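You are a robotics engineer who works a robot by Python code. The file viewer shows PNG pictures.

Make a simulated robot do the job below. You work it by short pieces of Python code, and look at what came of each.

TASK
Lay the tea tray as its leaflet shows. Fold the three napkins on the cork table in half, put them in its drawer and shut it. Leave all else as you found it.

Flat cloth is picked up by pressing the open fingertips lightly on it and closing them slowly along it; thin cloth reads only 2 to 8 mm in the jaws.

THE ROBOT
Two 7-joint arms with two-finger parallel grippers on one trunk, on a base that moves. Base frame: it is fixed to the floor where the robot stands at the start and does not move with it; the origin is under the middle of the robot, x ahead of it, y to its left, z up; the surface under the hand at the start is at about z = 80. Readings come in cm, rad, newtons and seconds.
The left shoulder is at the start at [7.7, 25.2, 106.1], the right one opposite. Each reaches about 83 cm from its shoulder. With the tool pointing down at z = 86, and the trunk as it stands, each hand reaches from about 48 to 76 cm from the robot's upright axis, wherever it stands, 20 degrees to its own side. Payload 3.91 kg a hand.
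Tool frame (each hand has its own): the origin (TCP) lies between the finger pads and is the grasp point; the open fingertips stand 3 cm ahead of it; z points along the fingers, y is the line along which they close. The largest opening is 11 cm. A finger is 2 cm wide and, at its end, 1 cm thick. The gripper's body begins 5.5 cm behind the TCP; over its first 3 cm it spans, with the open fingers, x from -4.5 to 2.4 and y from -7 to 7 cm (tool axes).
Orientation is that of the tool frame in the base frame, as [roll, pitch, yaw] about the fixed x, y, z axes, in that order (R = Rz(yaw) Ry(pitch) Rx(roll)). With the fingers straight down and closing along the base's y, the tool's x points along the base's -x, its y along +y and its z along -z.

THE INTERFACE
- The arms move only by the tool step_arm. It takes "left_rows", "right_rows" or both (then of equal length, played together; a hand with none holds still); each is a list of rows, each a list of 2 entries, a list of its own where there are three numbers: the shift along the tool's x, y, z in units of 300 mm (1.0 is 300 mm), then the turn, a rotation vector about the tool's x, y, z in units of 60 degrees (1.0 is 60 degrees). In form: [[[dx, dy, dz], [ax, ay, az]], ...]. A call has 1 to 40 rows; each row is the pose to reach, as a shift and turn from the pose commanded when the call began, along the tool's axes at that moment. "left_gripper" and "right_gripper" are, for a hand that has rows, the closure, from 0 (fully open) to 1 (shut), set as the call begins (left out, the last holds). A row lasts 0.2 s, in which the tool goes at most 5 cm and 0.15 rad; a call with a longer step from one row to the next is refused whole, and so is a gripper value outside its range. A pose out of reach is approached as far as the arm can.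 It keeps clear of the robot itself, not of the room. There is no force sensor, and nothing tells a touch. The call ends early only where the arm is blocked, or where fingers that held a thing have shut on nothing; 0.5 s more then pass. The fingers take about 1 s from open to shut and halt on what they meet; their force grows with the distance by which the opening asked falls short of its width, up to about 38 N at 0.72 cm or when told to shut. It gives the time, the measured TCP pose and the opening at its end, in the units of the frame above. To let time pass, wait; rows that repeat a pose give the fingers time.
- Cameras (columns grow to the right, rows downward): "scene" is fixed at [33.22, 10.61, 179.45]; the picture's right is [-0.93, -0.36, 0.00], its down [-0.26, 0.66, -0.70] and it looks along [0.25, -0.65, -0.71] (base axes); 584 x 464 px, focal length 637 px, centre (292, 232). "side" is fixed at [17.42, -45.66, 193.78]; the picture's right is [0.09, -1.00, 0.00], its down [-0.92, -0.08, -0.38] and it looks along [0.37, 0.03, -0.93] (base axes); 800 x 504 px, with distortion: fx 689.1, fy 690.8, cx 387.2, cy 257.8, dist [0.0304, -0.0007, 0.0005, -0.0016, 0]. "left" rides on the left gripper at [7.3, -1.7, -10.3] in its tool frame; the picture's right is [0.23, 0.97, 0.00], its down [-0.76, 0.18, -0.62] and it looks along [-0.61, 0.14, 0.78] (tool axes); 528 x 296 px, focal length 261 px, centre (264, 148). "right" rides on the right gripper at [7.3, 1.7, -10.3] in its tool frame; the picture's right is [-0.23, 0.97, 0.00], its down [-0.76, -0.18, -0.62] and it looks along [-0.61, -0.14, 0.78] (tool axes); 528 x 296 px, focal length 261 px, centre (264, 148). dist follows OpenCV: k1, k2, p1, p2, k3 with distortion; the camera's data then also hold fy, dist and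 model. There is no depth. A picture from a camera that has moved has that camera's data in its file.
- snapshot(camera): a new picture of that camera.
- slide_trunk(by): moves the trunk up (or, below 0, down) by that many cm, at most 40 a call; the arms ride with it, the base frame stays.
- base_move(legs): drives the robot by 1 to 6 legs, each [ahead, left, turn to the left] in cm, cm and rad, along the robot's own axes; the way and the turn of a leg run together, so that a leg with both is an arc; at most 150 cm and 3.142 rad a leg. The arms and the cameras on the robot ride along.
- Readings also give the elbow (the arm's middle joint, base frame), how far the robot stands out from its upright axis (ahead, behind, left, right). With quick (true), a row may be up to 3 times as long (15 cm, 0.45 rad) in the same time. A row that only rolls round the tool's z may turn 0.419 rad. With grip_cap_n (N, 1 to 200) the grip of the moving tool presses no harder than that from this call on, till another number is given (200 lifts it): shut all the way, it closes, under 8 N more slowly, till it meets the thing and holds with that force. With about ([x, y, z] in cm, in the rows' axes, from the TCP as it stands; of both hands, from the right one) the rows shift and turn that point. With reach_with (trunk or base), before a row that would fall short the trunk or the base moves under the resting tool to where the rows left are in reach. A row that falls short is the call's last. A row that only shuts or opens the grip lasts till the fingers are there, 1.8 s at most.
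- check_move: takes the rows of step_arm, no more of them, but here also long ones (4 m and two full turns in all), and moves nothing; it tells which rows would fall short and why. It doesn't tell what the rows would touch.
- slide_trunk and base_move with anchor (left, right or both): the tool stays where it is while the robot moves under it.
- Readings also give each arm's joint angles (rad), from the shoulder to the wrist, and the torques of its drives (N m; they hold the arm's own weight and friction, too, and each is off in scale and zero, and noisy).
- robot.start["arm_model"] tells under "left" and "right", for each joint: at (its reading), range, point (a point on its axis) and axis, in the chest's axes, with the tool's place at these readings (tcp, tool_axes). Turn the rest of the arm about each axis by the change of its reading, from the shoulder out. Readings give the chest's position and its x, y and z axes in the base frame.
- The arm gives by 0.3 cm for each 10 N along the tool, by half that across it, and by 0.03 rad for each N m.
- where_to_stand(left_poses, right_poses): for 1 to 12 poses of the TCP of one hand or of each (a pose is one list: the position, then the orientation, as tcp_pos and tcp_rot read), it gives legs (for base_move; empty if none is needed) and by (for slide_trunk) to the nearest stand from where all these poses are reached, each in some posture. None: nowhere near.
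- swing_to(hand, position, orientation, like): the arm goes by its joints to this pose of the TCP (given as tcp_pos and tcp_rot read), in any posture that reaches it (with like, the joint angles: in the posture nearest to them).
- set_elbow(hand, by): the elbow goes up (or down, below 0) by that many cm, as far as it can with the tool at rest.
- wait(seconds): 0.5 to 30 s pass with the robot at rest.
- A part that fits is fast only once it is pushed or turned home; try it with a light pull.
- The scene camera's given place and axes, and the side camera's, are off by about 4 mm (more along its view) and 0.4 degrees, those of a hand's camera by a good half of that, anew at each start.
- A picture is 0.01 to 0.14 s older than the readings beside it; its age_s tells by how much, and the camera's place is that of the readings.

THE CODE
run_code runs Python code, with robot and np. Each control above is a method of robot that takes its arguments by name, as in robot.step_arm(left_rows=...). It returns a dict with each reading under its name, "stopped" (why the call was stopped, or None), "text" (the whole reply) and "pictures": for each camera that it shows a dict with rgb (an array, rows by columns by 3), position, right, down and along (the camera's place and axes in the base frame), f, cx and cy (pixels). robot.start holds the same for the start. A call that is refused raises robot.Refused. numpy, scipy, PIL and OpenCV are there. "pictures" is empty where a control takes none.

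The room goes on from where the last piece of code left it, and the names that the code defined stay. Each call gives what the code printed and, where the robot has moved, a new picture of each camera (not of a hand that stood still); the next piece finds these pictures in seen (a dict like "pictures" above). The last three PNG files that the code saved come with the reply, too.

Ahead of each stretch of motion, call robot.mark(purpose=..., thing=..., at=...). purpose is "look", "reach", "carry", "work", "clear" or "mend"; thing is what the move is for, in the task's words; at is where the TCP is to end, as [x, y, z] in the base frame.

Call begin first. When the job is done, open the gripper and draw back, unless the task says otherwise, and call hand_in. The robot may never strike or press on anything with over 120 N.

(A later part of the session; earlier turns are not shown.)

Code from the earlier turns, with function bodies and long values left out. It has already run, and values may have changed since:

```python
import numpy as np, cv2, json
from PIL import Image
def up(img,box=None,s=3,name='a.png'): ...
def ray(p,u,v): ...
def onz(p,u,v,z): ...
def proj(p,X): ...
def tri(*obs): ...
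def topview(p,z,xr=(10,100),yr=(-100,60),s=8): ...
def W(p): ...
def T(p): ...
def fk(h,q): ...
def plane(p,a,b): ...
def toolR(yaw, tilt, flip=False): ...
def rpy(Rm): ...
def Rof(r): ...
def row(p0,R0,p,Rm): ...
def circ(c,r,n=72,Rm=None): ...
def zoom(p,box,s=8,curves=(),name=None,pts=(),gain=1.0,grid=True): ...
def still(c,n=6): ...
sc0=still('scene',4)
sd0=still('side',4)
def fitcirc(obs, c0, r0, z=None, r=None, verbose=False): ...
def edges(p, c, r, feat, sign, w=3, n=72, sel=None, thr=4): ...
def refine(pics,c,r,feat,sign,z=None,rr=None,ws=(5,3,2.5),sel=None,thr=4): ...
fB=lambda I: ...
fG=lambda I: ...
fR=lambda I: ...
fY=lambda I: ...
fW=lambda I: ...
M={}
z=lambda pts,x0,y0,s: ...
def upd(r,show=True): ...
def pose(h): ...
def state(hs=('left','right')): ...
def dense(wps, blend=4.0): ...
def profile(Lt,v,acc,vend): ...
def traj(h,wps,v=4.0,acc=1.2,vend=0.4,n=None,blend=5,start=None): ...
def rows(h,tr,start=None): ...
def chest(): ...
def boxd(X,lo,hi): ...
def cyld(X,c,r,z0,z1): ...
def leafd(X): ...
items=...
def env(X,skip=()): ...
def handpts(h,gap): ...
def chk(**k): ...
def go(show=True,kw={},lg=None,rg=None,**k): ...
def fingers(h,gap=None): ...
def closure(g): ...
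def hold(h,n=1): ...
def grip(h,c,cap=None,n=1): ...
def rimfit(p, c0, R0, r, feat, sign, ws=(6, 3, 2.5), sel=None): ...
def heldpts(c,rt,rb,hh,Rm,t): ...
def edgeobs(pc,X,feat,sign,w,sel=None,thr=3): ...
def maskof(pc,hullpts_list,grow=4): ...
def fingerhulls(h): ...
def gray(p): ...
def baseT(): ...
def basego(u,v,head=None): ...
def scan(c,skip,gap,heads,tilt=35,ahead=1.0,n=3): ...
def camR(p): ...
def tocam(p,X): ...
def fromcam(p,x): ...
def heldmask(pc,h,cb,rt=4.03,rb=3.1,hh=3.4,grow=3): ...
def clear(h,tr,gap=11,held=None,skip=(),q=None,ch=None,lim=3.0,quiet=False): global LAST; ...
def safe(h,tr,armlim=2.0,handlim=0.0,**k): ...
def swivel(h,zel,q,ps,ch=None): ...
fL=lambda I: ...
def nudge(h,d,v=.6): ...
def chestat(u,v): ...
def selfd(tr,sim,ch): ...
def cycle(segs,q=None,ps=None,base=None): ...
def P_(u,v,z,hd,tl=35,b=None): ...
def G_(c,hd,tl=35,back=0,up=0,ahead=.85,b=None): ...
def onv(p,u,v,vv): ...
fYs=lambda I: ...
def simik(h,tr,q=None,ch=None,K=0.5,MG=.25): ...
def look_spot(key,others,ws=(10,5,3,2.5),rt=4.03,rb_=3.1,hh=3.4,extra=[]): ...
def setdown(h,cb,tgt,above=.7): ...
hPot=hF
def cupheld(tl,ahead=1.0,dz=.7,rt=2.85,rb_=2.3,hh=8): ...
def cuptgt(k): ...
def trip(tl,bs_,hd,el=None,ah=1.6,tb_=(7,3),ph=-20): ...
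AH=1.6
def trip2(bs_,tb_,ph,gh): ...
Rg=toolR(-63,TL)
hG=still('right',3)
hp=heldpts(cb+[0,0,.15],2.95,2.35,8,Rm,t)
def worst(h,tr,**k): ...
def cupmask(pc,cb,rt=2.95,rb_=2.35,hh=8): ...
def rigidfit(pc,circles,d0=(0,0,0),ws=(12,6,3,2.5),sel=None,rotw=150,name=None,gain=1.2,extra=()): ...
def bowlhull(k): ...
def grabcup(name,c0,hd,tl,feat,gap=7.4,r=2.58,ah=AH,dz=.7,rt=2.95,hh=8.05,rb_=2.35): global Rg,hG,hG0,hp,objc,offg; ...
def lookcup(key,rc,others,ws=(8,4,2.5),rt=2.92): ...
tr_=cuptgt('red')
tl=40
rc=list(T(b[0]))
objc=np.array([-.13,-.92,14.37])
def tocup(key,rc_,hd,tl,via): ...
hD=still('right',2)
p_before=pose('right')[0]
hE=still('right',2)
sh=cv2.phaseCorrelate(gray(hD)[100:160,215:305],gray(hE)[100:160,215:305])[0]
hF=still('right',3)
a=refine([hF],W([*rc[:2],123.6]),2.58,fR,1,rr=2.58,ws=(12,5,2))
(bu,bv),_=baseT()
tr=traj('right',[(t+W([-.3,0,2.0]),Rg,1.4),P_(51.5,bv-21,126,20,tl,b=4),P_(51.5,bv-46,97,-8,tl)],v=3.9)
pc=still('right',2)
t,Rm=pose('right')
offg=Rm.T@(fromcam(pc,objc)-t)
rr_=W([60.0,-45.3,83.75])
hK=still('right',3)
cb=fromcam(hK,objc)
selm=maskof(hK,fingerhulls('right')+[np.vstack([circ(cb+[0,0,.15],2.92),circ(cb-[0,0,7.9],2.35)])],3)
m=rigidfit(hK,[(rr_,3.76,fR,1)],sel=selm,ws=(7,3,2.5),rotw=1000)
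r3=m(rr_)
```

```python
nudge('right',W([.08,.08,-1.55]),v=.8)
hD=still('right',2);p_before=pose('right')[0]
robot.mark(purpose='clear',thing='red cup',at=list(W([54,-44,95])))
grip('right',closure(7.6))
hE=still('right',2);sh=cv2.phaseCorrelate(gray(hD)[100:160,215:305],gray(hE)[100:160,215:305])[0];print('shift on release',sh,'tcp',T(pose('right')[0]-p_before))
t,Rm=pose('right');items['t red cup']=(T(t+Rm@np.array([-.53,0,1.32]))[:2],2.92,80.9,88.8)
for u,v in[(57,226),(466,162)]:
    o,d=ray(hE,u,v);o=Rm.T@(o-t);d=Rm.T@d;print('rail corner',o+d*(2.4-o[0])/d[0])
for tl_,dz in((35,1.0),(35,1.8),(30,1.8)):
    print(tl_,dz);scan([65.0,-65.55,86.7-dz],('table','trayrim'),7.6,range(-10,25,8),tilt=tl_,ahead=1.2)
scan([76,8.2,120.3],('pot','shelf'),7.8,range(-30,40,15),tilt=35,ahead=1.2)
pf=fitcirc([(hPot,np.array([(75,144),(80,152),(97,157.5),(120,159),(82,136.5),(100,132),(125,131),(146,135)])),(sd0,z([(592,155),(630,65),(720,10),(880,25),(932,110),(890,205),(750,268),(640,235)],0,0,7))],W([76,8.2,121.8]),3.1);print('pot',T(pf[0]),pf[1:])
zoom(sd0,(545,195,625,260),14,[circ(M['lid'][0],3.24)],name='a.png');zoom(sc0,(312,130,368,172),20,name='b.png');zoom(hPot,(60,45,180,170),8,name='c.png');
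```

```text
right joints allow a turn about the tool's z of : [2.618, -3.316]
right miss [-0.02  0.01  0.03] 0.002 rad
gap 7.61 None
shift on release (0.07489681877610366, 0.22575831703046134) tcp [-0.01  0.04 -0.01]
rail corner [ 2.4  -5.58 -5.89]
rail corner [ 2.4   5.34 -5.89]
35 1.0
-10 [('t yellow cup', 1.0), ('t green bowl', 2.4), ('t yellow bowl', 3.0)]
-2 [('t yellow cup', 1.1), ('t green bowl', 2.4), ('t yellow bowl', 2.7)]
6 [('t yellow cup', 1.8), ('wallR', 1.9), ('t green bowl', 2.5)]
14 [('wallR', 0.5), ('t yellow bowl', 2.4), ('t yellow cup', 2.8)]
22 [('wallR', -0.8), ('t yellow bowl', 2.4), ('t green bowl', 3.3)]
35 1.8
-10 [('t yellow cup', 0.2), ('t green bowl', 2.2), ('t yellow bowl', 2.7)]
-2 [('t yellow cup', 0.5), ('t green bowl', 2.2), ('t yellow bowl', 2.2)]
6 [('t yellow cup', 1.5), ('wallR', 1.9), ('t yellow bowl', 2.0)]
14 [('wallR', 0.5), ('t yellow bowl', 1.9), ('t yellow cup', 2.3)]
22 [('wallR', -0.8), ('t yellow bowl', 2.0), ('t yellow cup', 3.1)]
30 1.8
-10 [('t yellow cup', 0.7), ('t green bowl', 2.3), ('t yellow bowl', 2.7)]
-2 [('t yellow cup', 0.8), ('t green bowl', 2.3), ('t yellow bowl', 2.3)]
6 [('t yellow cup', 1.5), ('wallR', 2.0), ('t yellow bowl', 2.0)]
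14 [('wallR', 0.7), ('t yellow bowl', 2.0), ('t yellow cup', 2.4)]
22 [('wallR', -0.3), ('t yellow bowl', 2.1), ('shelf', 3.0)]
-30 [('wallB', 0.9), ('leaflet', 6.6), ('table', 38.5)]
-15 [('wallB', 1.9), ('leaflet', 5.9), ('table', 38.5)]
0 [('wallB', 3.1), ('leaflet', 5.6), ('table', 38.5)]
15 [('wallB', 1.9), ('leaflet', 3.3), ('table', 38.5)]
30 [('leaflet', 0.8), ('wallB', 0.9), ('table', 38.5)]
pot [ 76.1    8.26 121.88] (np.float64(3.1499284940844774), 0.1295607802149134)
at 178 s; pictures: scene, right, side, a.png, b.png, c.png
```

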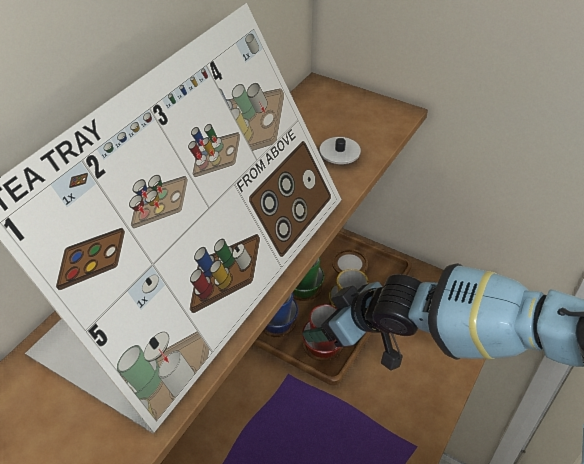

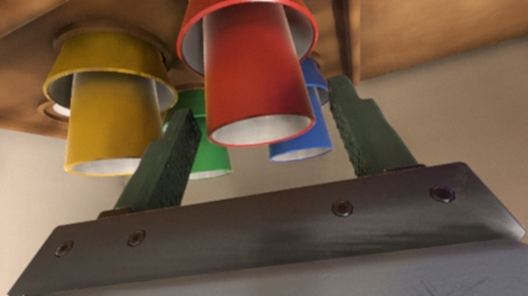

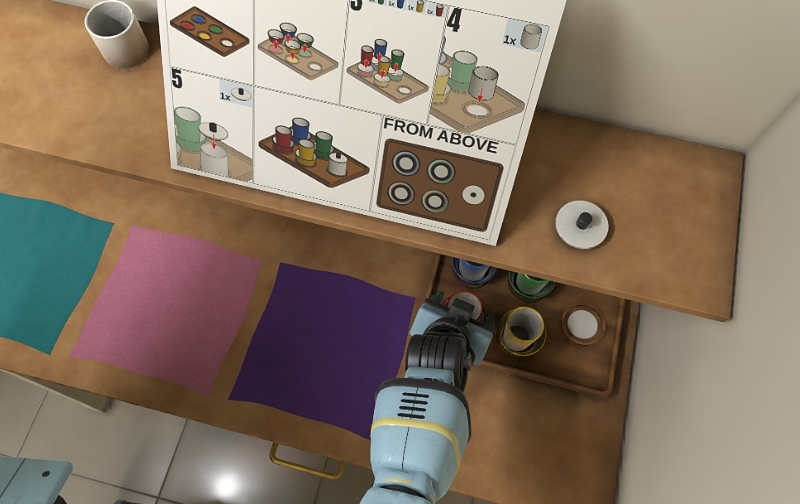

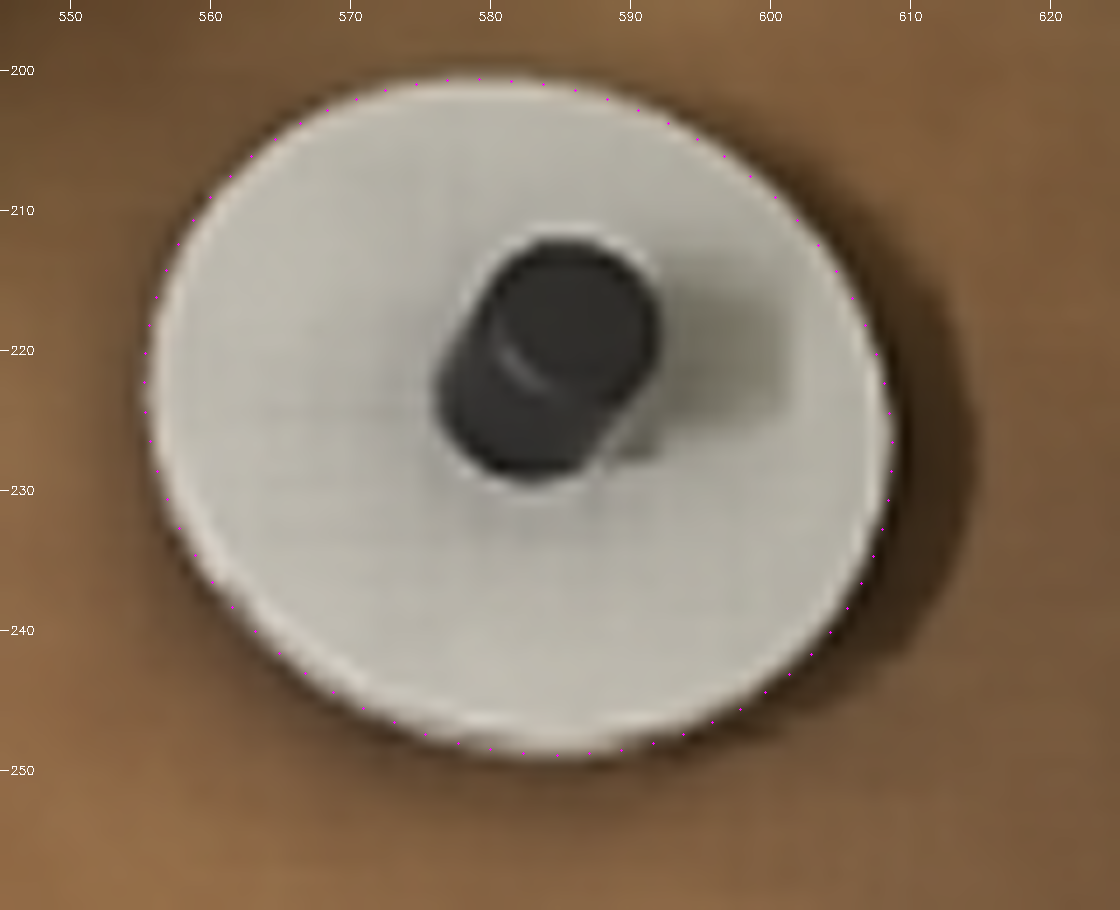

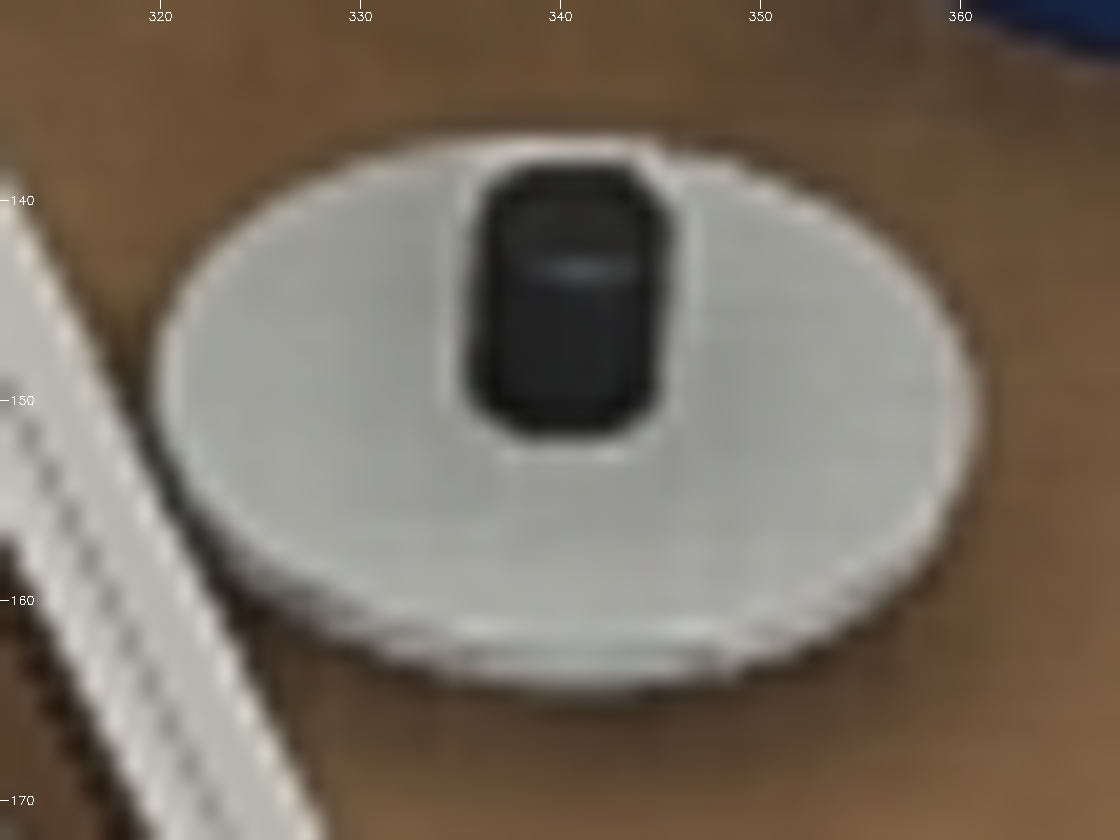

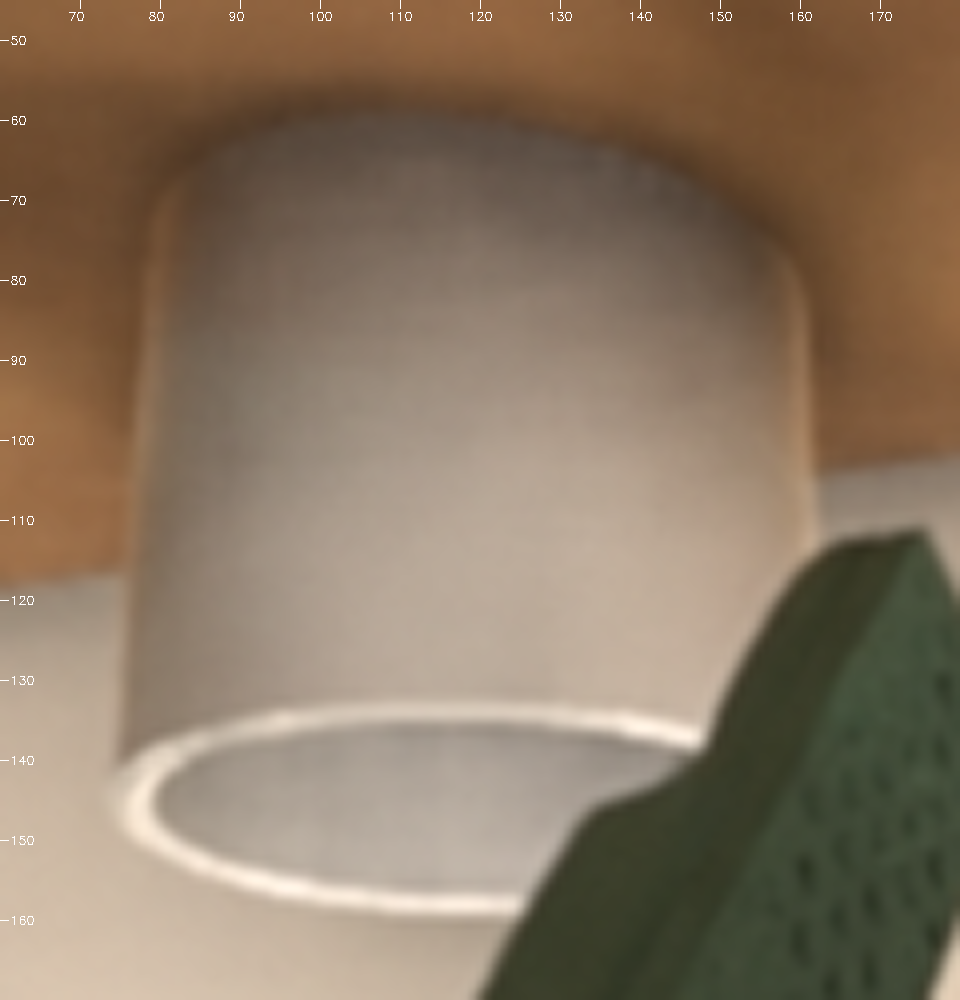

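```python
def handpts(h,gap):
    o=[];hw=max(5.8,gap/2+1.6)
    for s in(-1,1):
        for zz in np.arange(-5.5,3.1,.85):
            for x in(-1,0,1):
                for y in(0,1.0 if zz>1 else 1.6): o.append([x,s*(gap/2+y),min(zz,2.9),0])
    for x in np.linspace(-4.5,2.4,5):
        for y in np.linspace(-hw,hw,9):
            for zz in(-5.5,-8.5): o.append([x,y,zz,0])
    o+=[[0,0,-11,4.5],[-2,0,-11,4],[0,0,-14,4],[0,0,-19,5],[7.8,1.7 if h=='right' else -1.7,-11,2.3]]
    return np.array(o)
tl=35;pg=[76.05,8.25,120.3];items['pot']=([76.05,8.25],3.15,115.5,121.9)
tr=traj('right',[(t-Rm[:,2]*6.5,Rm,3),P_(50.5,-24,102,-2,37,b=10),P_(51.5,0,123,5,tl,b=8),P_(60,7,127.5,3,tl,b=8),G_(pg,2,tl,back=7.5,ahead=1.2)],v=4.3)
worst('right',tr,gap=7.9);safe('right',tr,gap=7.6,handlim=.5,armlim=3)
robot.mark(purpose='reach',thing='white pot',at=list(G_(pg,2,tl,ahead=1.2)[0]))
go(right=tr,rg=closure(7.9))
hF=still('right',3)
zoom(hF,(180,0,350,130),8,[circ(W([76.05,8.25,121.85]),3.15),circ(W([76.05,8.25,115.5]),3.15)],name='a.png');
```

```text
0.7 0.215 arm 6.4 [ 2.36  0.49 -1.35  1.29  1.29 -1.67  0.88] [ 44.38 -14.58 128.6 ]
    0.3 0.5 arm 6.4 [ 2.49  0.5  -1.58  1.29  1.45 -1.54  0.9 ] [ 42.8  -15.18 131.69]
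    0.15 0.8 arm 6.4 [ 2.45  0.5  -1.52  1.29  1.41 -1.58  0.9 ] [ 43.26 -15.08 130.82]
right 23 rows; arm 6.4 hand 0.9; {'t yellow cup': (2.3, 0, 'finger'), 't red cup': (0.9, 0, 'finger')} q_end [ 2.5   0.5  -1.59  1.29  1.46 -1.54  0.9 ] elbT [ 42.76 -15.19 131.76] err 0.0
   right joints allow a turn about the tool's z of : [2.094, -3.84]
right miss [-0.04  0.01 -0.04] 0.005 rad
right T [ 71.02   8.09 127.39] tilt 35.1 yaw(y-axis) 2.3 gap 7.9 q [ 2.38  0.49 -1.39  1.29  1.31 -1.65  0.88] elbowT [ 44.09 -14.81 129.2 ]
baseT [ 4.86 17.6 ] headT 9.3 chestT [  8.2   18.04 117.67] bow 23.5 [-42.8, 8.6] [67.0, 28.0, 65.0, 46.0] t 183.0
at 183 s; pictures: scene, right, side, a.png
```

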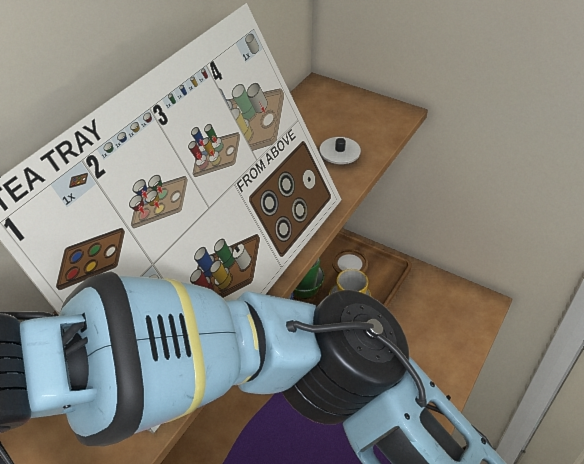

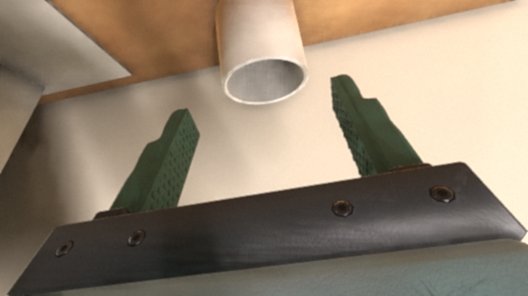

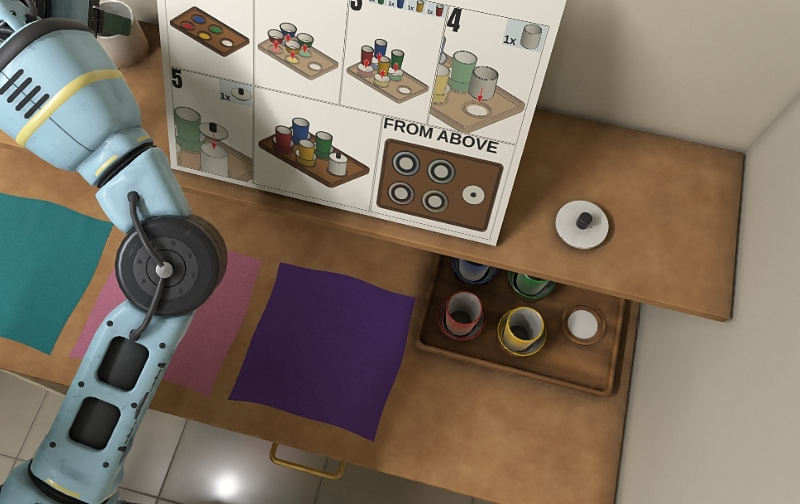

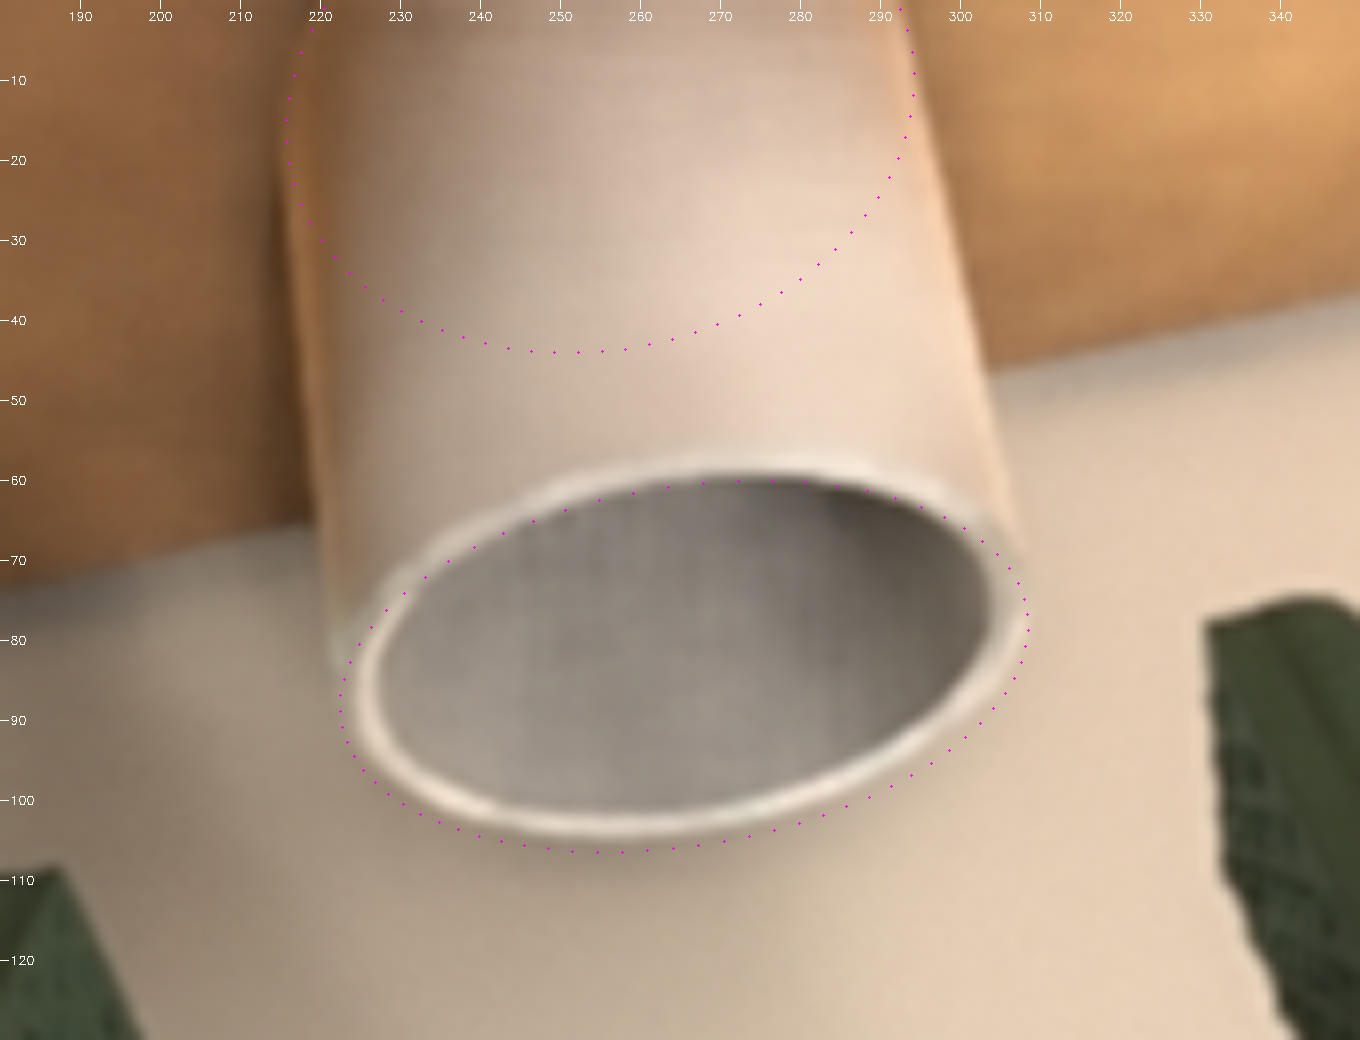

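```python
a=refine([hF],W([76.0,8.25,121.6]),2.85,fL,1,rr=2.85,ws=(5,3,2));print(T(a[0]),a[2:])
grabcup('pot',a[0],2,tl,(fL,1),gap=7.9,r=2.85,ah=1.1,dz=1.5,rt=3.18,hh=6.1,rb_=3.15)
cb=fromcam(hG,objc)
zoom(hG,(180,0,340,165),7,[circ(cb,2.85),circ(cb,3.15),circ(cb-[0,0,6.1],3.15)],name='a.png',gain=1.1);
```

```text
[ 76.06   8.27 121.57] (0.01892763642212981, [72])
right 6 rows; arm 4.5 hand 0.6; {'shelf': (1.9, 5, 'finger'), 'wallB': (2.9, 5, 'finger'), 'pot': (0.6, 3, 'finger')} q_end [ 2.29  0.47 -1.48  1.21  1.28 -1.49  0.86] elbT [ 45.28 -13.9  126.57] err 0.0
   right joints allow a turn about the tool's z of : [2.967, -3.84]
right miss [-0.06 -0.01  0.03] 0.004 rad
joint [ 75.75   8.29 121.75] (np.float64(2.800857500710645), 0.020627734234088157, [72, 68]) tool [-0.75 -0.16 -0.4 ]
gap 6.17 None
px shift on closing [ 0.  -0.2]
objc [-0.08  0.29 12.99] offg [-0.73 -0.22 -0.4 ]
at 186 s; pictures: scene, right, side, a.png
```

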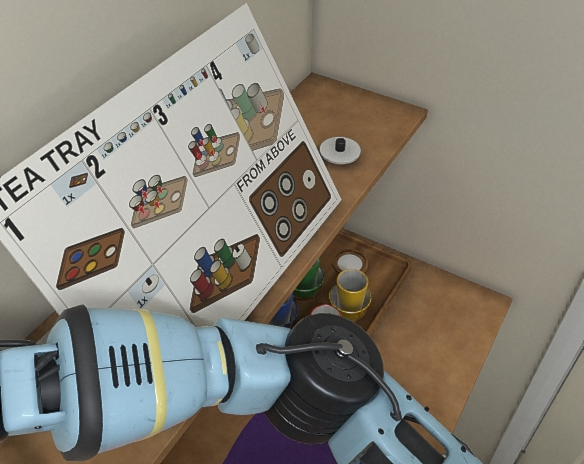

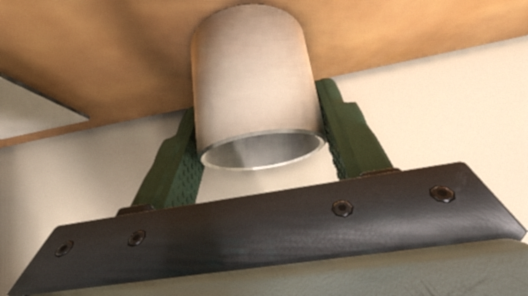

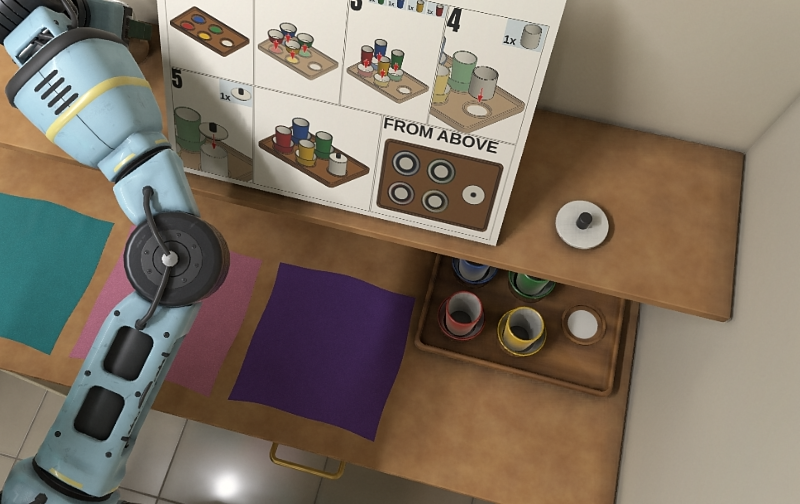

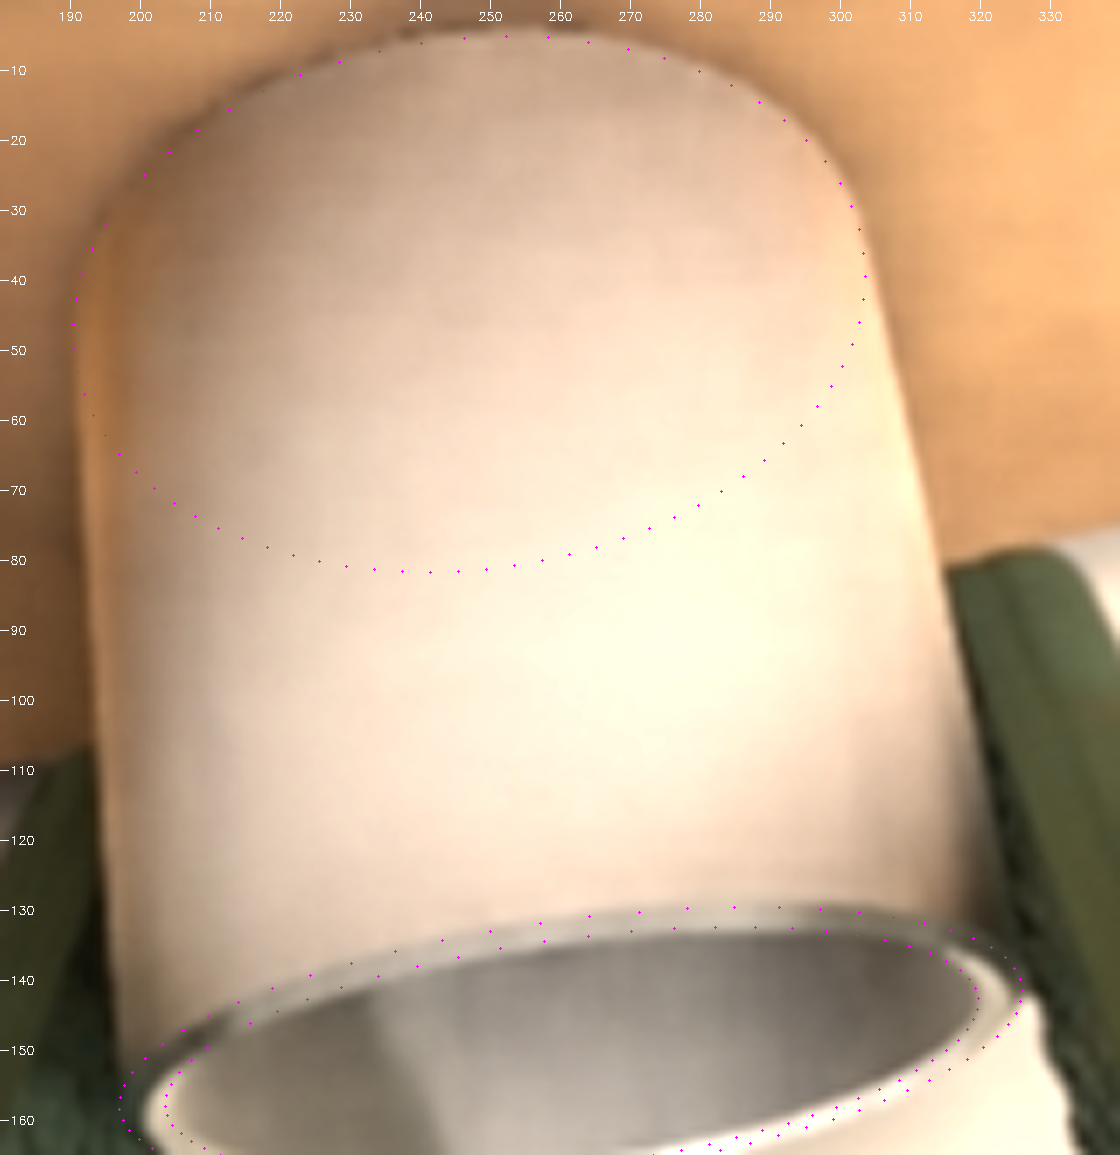

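```python
t,Rm=pose('right');(bu,bv),_=baseT()
tr=traj('right',[(t+W([-.3,0,2.0]),Rg,1.4),P_(50.3,3,123.5,8,tl,b=4),P_(50,-10,105,0,tl,b=10),P_(50,bv-52,94,0,tl)],v=3.9)
worst('right',tr,gap=6.2,held=hp);safe('right',tr,gap=6.2,held=hp,handlim=.2,armlim=3)
ws_=W([65.0,-65.5,80.45]);Rp=toolR(2,tl);g=ws_+[0,0,6.15]-Rp@offg
robot.mark(purpose='carry',thing='white pot',at=list(g))
go(right=tr,show=False);basego(7,-5)
tr=traj('right',[(g+W([-11,1,4.2]),Rp,5),(g+W([-4.2,0,3.2]),Rp)],v=3.3)
worst('right',tr,gap=6.2,held=hp);safe('right',tr,gap=6.2,held=hp,handlim=1.0,armlim=2.5)
go(right=tr)
hL=still('right',3);cb=fromcam(hL,objc)
zoom(hL,(0,0,528,296),2.5,[circ(ws_,2.5),circ(ws_+[0,0,.48],3.3),circ(cb,2.82),circ(cb-[0,0,6.17],3.15)],name='a.png',gain=1.3)
zoom(still('side',3),(500,270,660,410),7,name='b.png',gain=1.5);
```

```text
0.7 0.215 arm 4.9 [ 1.81  1.96 -1.69  2.06  1.25 -0.72  0.41] [  9.92 -39.64 118.16]
    0.3 0.5 arm 4.9 [ 2.15  1.99 -1.91  2.06  1.22 -0.86  0.35] [  8.97 -39.4  114.  ]
    0.15 0.8 arm 4.9 [ 1.95  1.96 -1.78  2.06  1.24 -0.77  0.39] [  9.49 -39.6  116.56]
right 23 rows; arm 4.9 hand 0.7; {'shelf': (0.7, 0, 'held'), 'wallB': (2.3, 0, 'held')} q_end [ 2.16  1.99 -1.92  2.06  1.22 -0.86  0.34] elbT [  8.95 -39.39 113.89] err 0.0
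   right joints allow a turn about the tool's z of : [2.618, -3.491]
right miss [-0.07  0.09  0.07] 0.003 rad
left T [35.69 45.31 95.06] tilt 10.3 yaw(y-axis) 15.5 gap 10.99 q [ 1.87  1.64 -1.56  2.21  1.4  -1.34  0.69] elbowT [  3.1   53.53 116.69]
right T [ 52.39 -56.94  94.12] tilt 35.1 yaw(y-axis) 0.3 gap 6.17 q [ 1.85  1.96 -1.71  2.07  1.25 -0.74  0.4 ] elbowT [ 12.15 -62.36 117.6 ]
baseT [ 6.66 -5.49] headT 9.5 chestT [ 10.53  -4.66 117.53] bow 23.7 [-42.8, 8.6] [40.0, 28.0, 65.0, 65.0] t 194.5
    0.7 0.215 arm 4.2 [ 1.86  1.69 -1.84  1.52  1.66 -0.57 -0.08] [ 21.08 -62.3  116.1 ]
    0.3 0.5 arm 4.2 [ 1.86  1.69 -1.84  1.52  1.66 -0.57 -0.08] [ 21.08 -62.3  116.1 ]
    0.15 0.8 arm 4.2 [ 1.8   1.69 -1.79  1.52  1.67 -0.57 -0.08] [ 21.16 -62.29 116.29]
right 8 rows; arm 4.2 hand 1.7; {'trayrim': (1.9, 5, 'held'), 't yellow bowl': (2.7, 5, 'held'), 't yellow cup': (1.7, 0, 'held')} q_end [ 1.86  1.69 -1.84  1.52  1.66 -0.57 -0.08] elbT [ 21.08 -62.3  116.1 ] err 0.0
   right joints allow a turn about the tool's z of : [2.967, -2.793]
right miss [ 0.02 -0.1  -0.05] 0.006 rad
right T [ 60.44 -65.4   89.01] tilt 34.8 yaw(y-axis) 1.7 gap 6.17 q [ 1.81  1.69 -1.79  1.52  1.66 -0.57 -0.07] elbowT [ 21.17 -62.39 116.2 ]
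baseT [ 6.66 -5.52] headT 9.5 chestT [ 10.56  -4.76 117.52] bow 23.7 [-42.8, 8.6] [46.0, 28.0, 65.0, 74.0] t 196.5
at 197 s; pictures: scene, right, left, side, a.png, b.png
```

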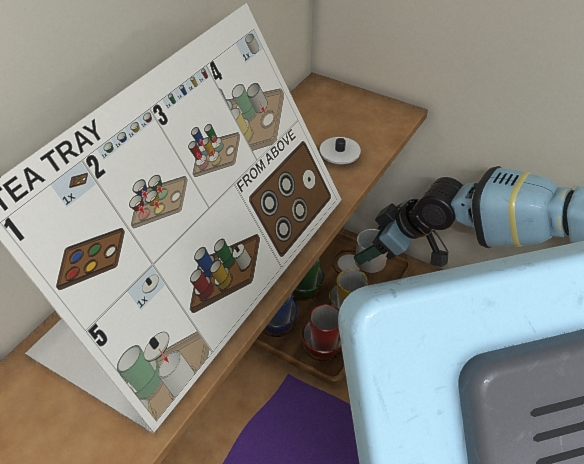

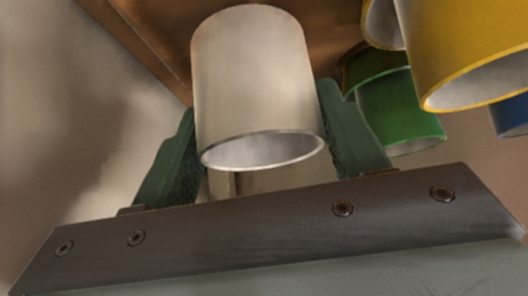

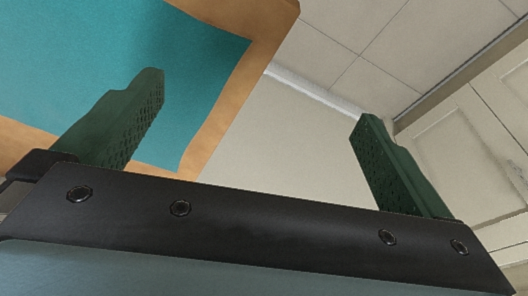

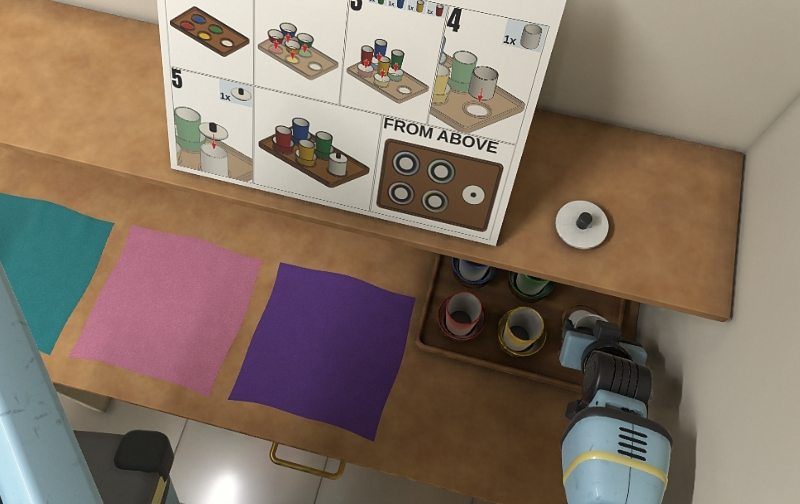

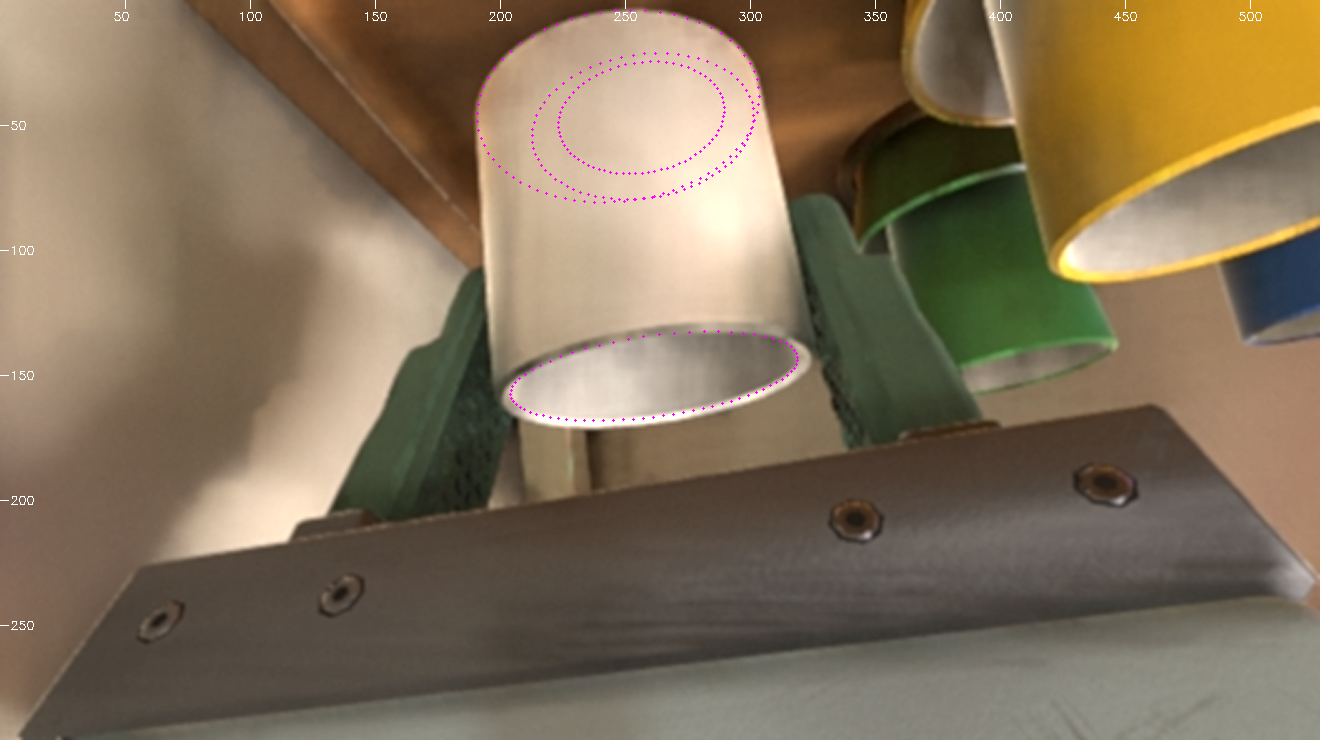

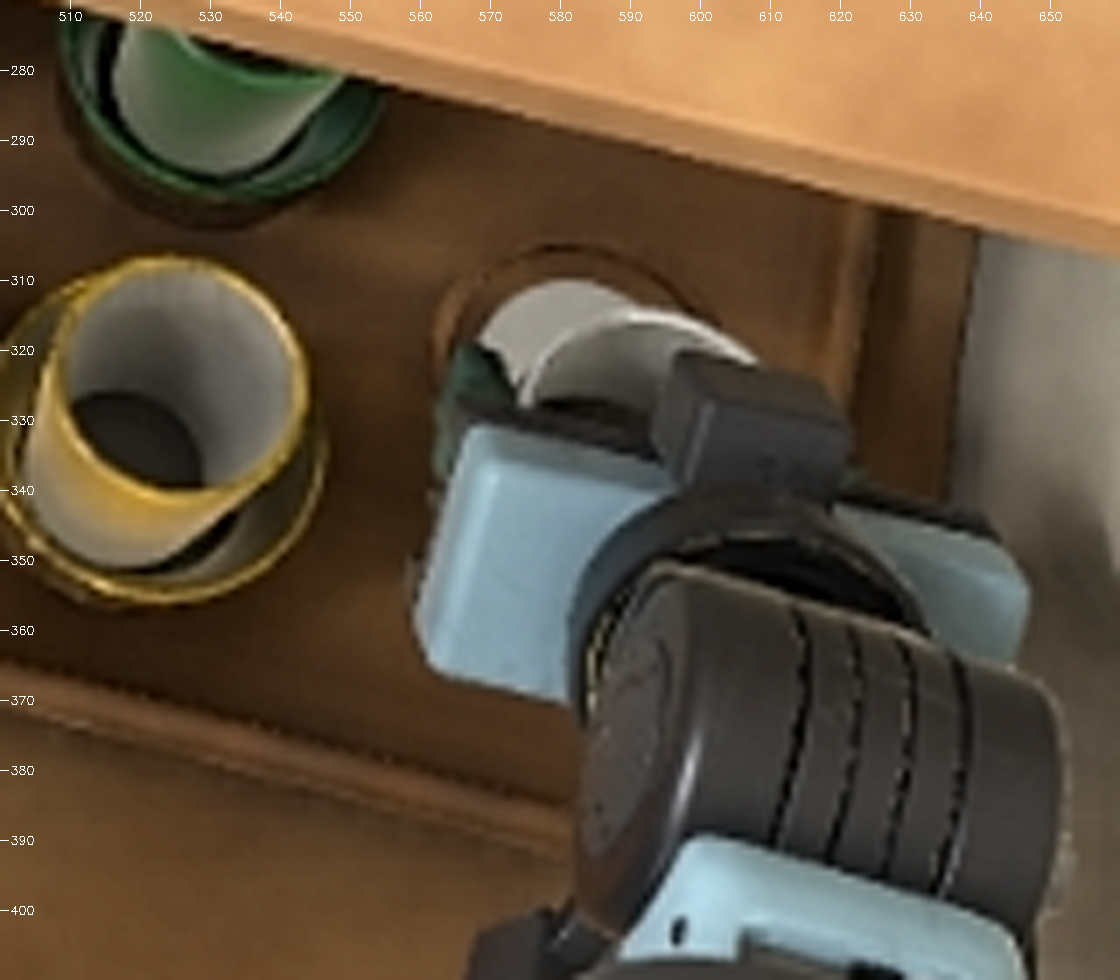

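```python
t,Rm=pose('right');g=t+(ws_+W([-.1,0,6.17])-cb)
tr=traj('right',[(g+[0,0,2.2],Rm,1.2),(g+[0,0,1.0],Rm)],v=2);safe('right',tr,gap=6.2,held=hp,handlim=.8,armlim=2.5)
go(right=tr)
hL=still('right',4);cb=fromcam(hL,objc);s0=ws_+W([-.1,0,0])
zoom(hL,(160,0,340,100),8,[circ(s0,2.5),circ(s0+[0,0,.48],3.3),circ(s0+[0,0,.48],3.8),circ(cb-[0,0,6.17],3.15)],name='a.png',gain=1.8)
scL=still('scene',4);zoom(scL,(320,215,390,290),14,name='b.png',gain=1.6);
```

```text
right 4 rows; arm 4.2 hand 1.8; {'table': (1.8, 3, 'held'), 't green bowl': (2.8, 3, 'finger'), 't yellow bowl': (2.8, 0, 'finger'), 't yellow cup': (2.1, 3, 'body')} q_end [ 1.79  1.54 -1.82  1.35  1.76 -0.53 -0.14] elbT [ 25.86 -61.36 115.2 ] err 0.0
   right joints allow a turn about the tool's z of : [3.142, -2.793]
right miss [-0.03  0.05  0.01] 0.002 rad
right T [ 64.47 -65.25  86.89] tilt 34.9 yaw(y-axis) 1.7 gap 6.17 q [ 1.77  1.54 -1.8   1.35  1.75 -0.53 -0.13] elbowT [ 25.77 -61.41 115.21]
baseT [ 6.66 -5.52] headT 9.5 chestT [ 10.55  -4.76 117.52] bow 23.7 [-42.8, 8.6] [50.0, 28.0, 65.0, 74.0] t 197.7
at 198 s; pictures: scene, right, side, a.png, b.png
```

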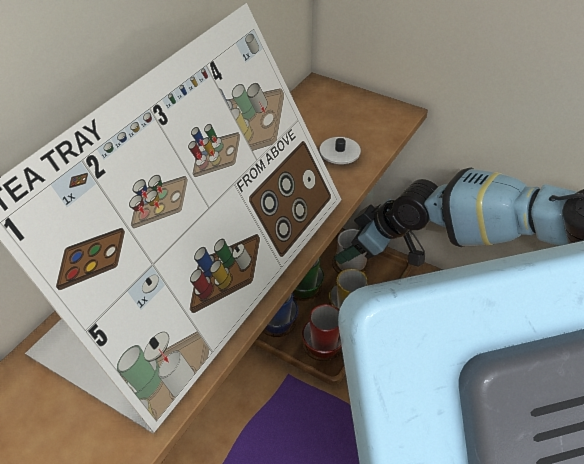

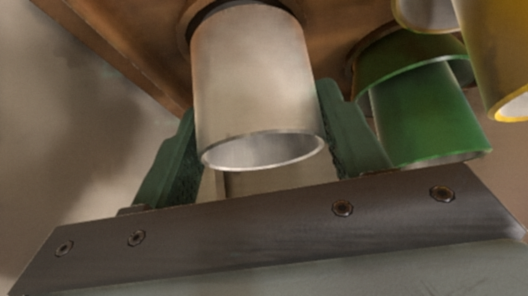

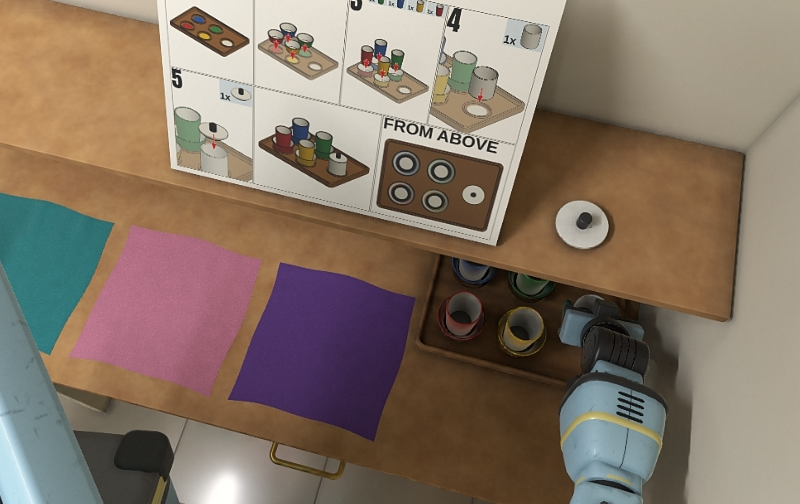

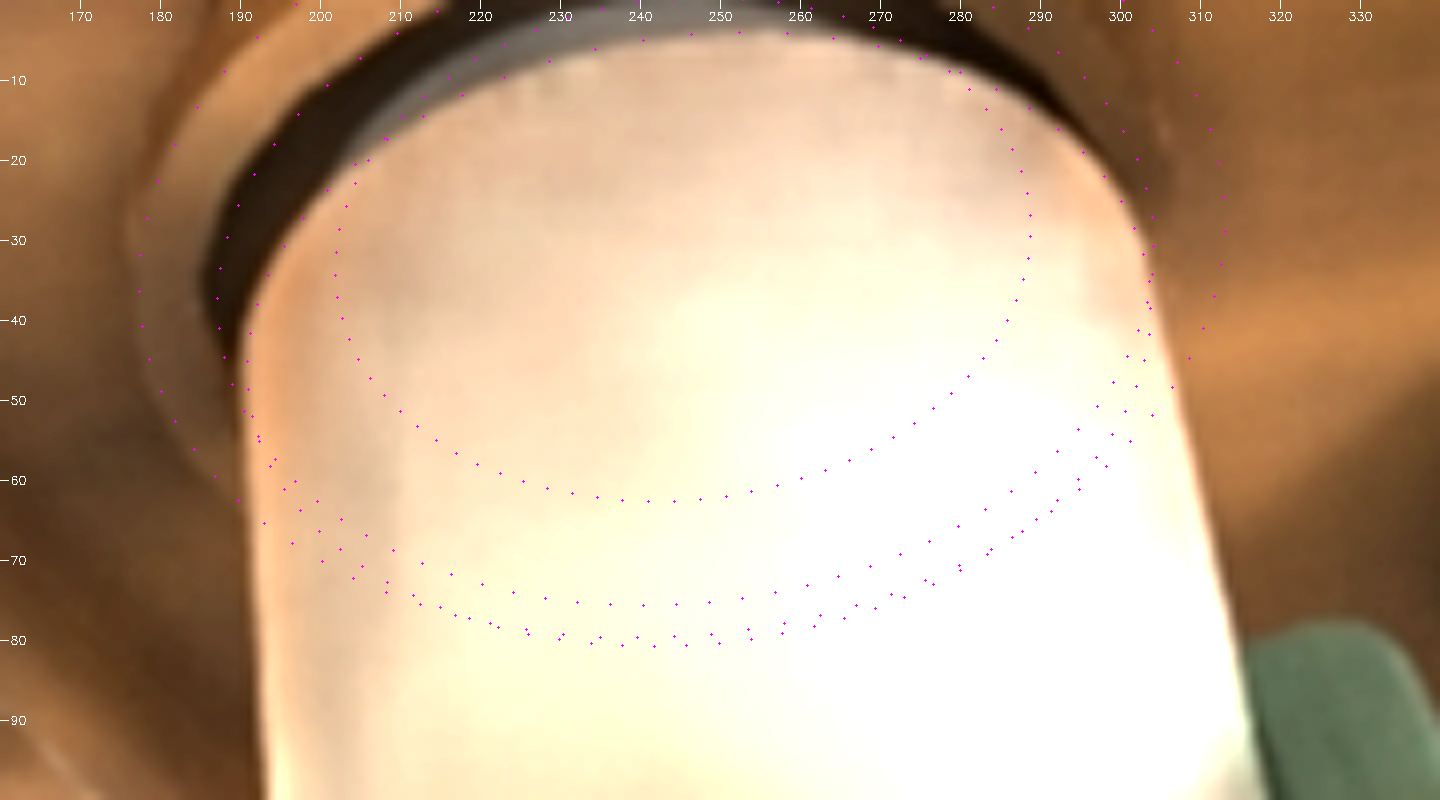

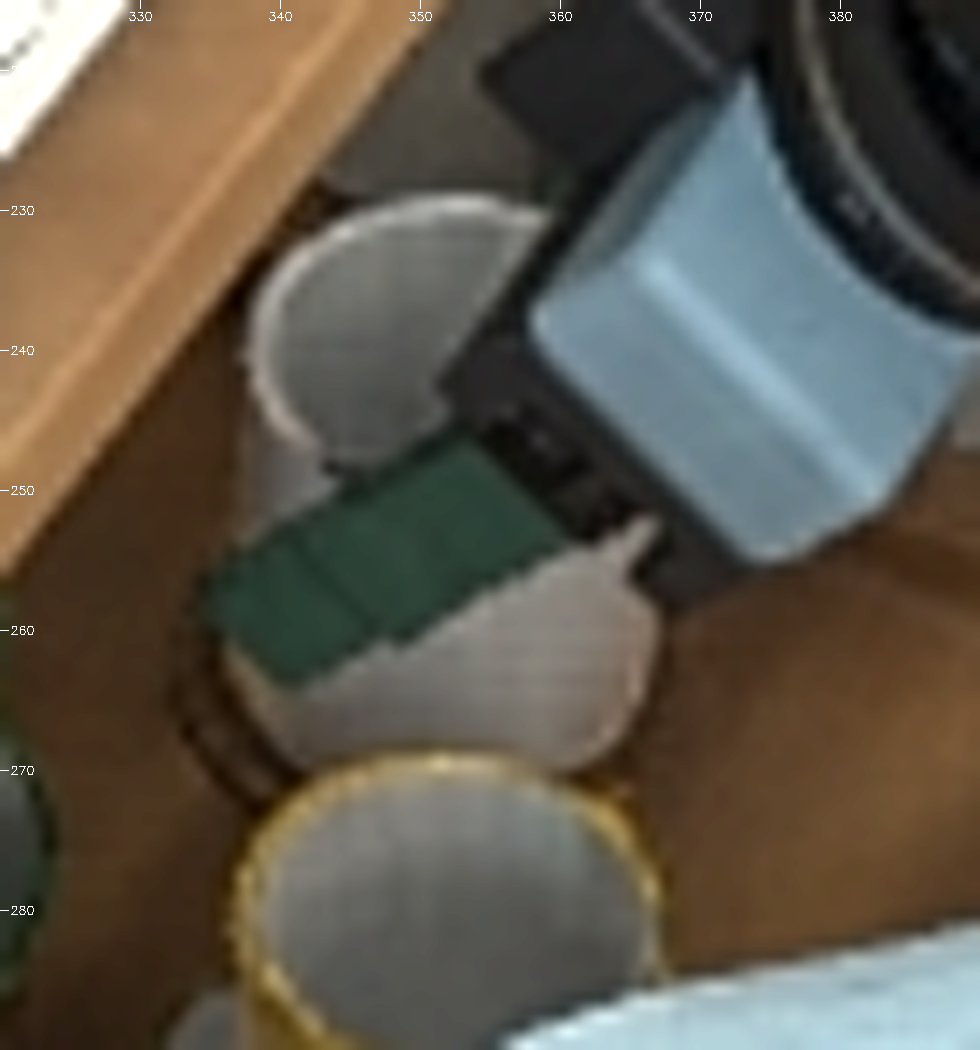

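```python
import inspect
state()
print(cb,T(cb),s0,T(s0))
```

```text
left T [35.71 45.21 95.1 ] tilt 10.3 yaw(y-axis) 15.5 gap 10.99 q [ 1.87  1.64 -1.56  2.21  1.4  -1.34  0.69] elbowT [  3.12  53.42 116.69]
right T [ 64.47 -65.25  86.89] tilt 34.9 yaw(y-axis) 1.7 gap 6.17 q [ 1.77  1.54 -1.8   1.35  1.75 -0.53 -0.13] elbowT [ 25.77 -61.41 115.21]
baseT [ 6.66 -5.52] headT 9.5 chestT [ 10.55  -4.76 117.52] bow 23.7 [-42.8, 8.6] [50.0, 28.0, 65.0, 74.0] t 197.7
[ 53.3  -75.18  87.63] [ 64.86 -65.46  87.63] [ 53.33 -75.22  80.45] [ 64.9  -65.5   80.45]
at 198 s; pictures: none, as the robot has not moved
```

```python
pin=np.array([(185.3,35),(189,22),(198,9),(216,0),(283,2),(292,12)])
pout=np.array([(175.7,30),(180,15),(306.5,18)])
psp=np.array([(202,20),(212,9),(231,0),(262,1)])
for z in [80.7,80.93,81.15]:
    a=fitcirc([(hL,pin)],s0+[0,0,.48],3.3,z=z);print(z,'in',T(a[0]),a[1:])
    a=fitcirc([(hL,pin)],s0+[0,0,.48],3.3,z=z,r=3.28);print(z,'in fix',T(a[0]),a[1:])
    a=fitcirc([(hL,pout)],s0+[0,0,.48],3.78,z=z,r=3.78);print(z,'out',T(a[0]),a[1:])
h2=still('right',6)
zoom(h2,(150,0,350,150),7,[circ(cb,3.16),circ(cb-[0,0,6.17],3.16),circ(s0+[0,0,.48],3.3),circ(s0+[0,0,.48],3.78)],name='a.png',gain=1.0)
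zoom(h2,(150,0,350,150),7,[],name='b.png',gain=1.0)
Image.fromarray(h2['rgb']).resize((1320,740)).save('c.png')
```

```text
80.7 in [ 64.98 -65.7   80.7 ] (np.float64(3.2397562090051673), 0.02970022283771186)
80.7 in fix [ 65.04 -65.7   80.7 ] (3.28, 0.030959888006995704)
80.7 out [ 65.04 -65.73  80.7 ] (3.78, 0.018625512859597296)
80.93 in [ 64.7  -65.66  80.93] (np.float64(3.1688452652075543), 0.029045161876404612)
80.93 in fix [ 64.86 -65.66  80.93] (3.28, 0.03907149085140924)
80.93 out [ 64.94 -65.73  80.93] (3.78, 0.03521253657211835)
81.15 in [ 64.44 -65.63  81.15] (np.float64(3.1010090209795833), 0.028418836926837176)
81.15 in fix [ 64.69 -65.62  81.15] (3.28, 0.05036003303795224)
81.15 out [ 64.83 -65.73  81.15] (3.78, 0.04894964461131115)
at 198 s; pictures: a.png, b.png, c.png
```

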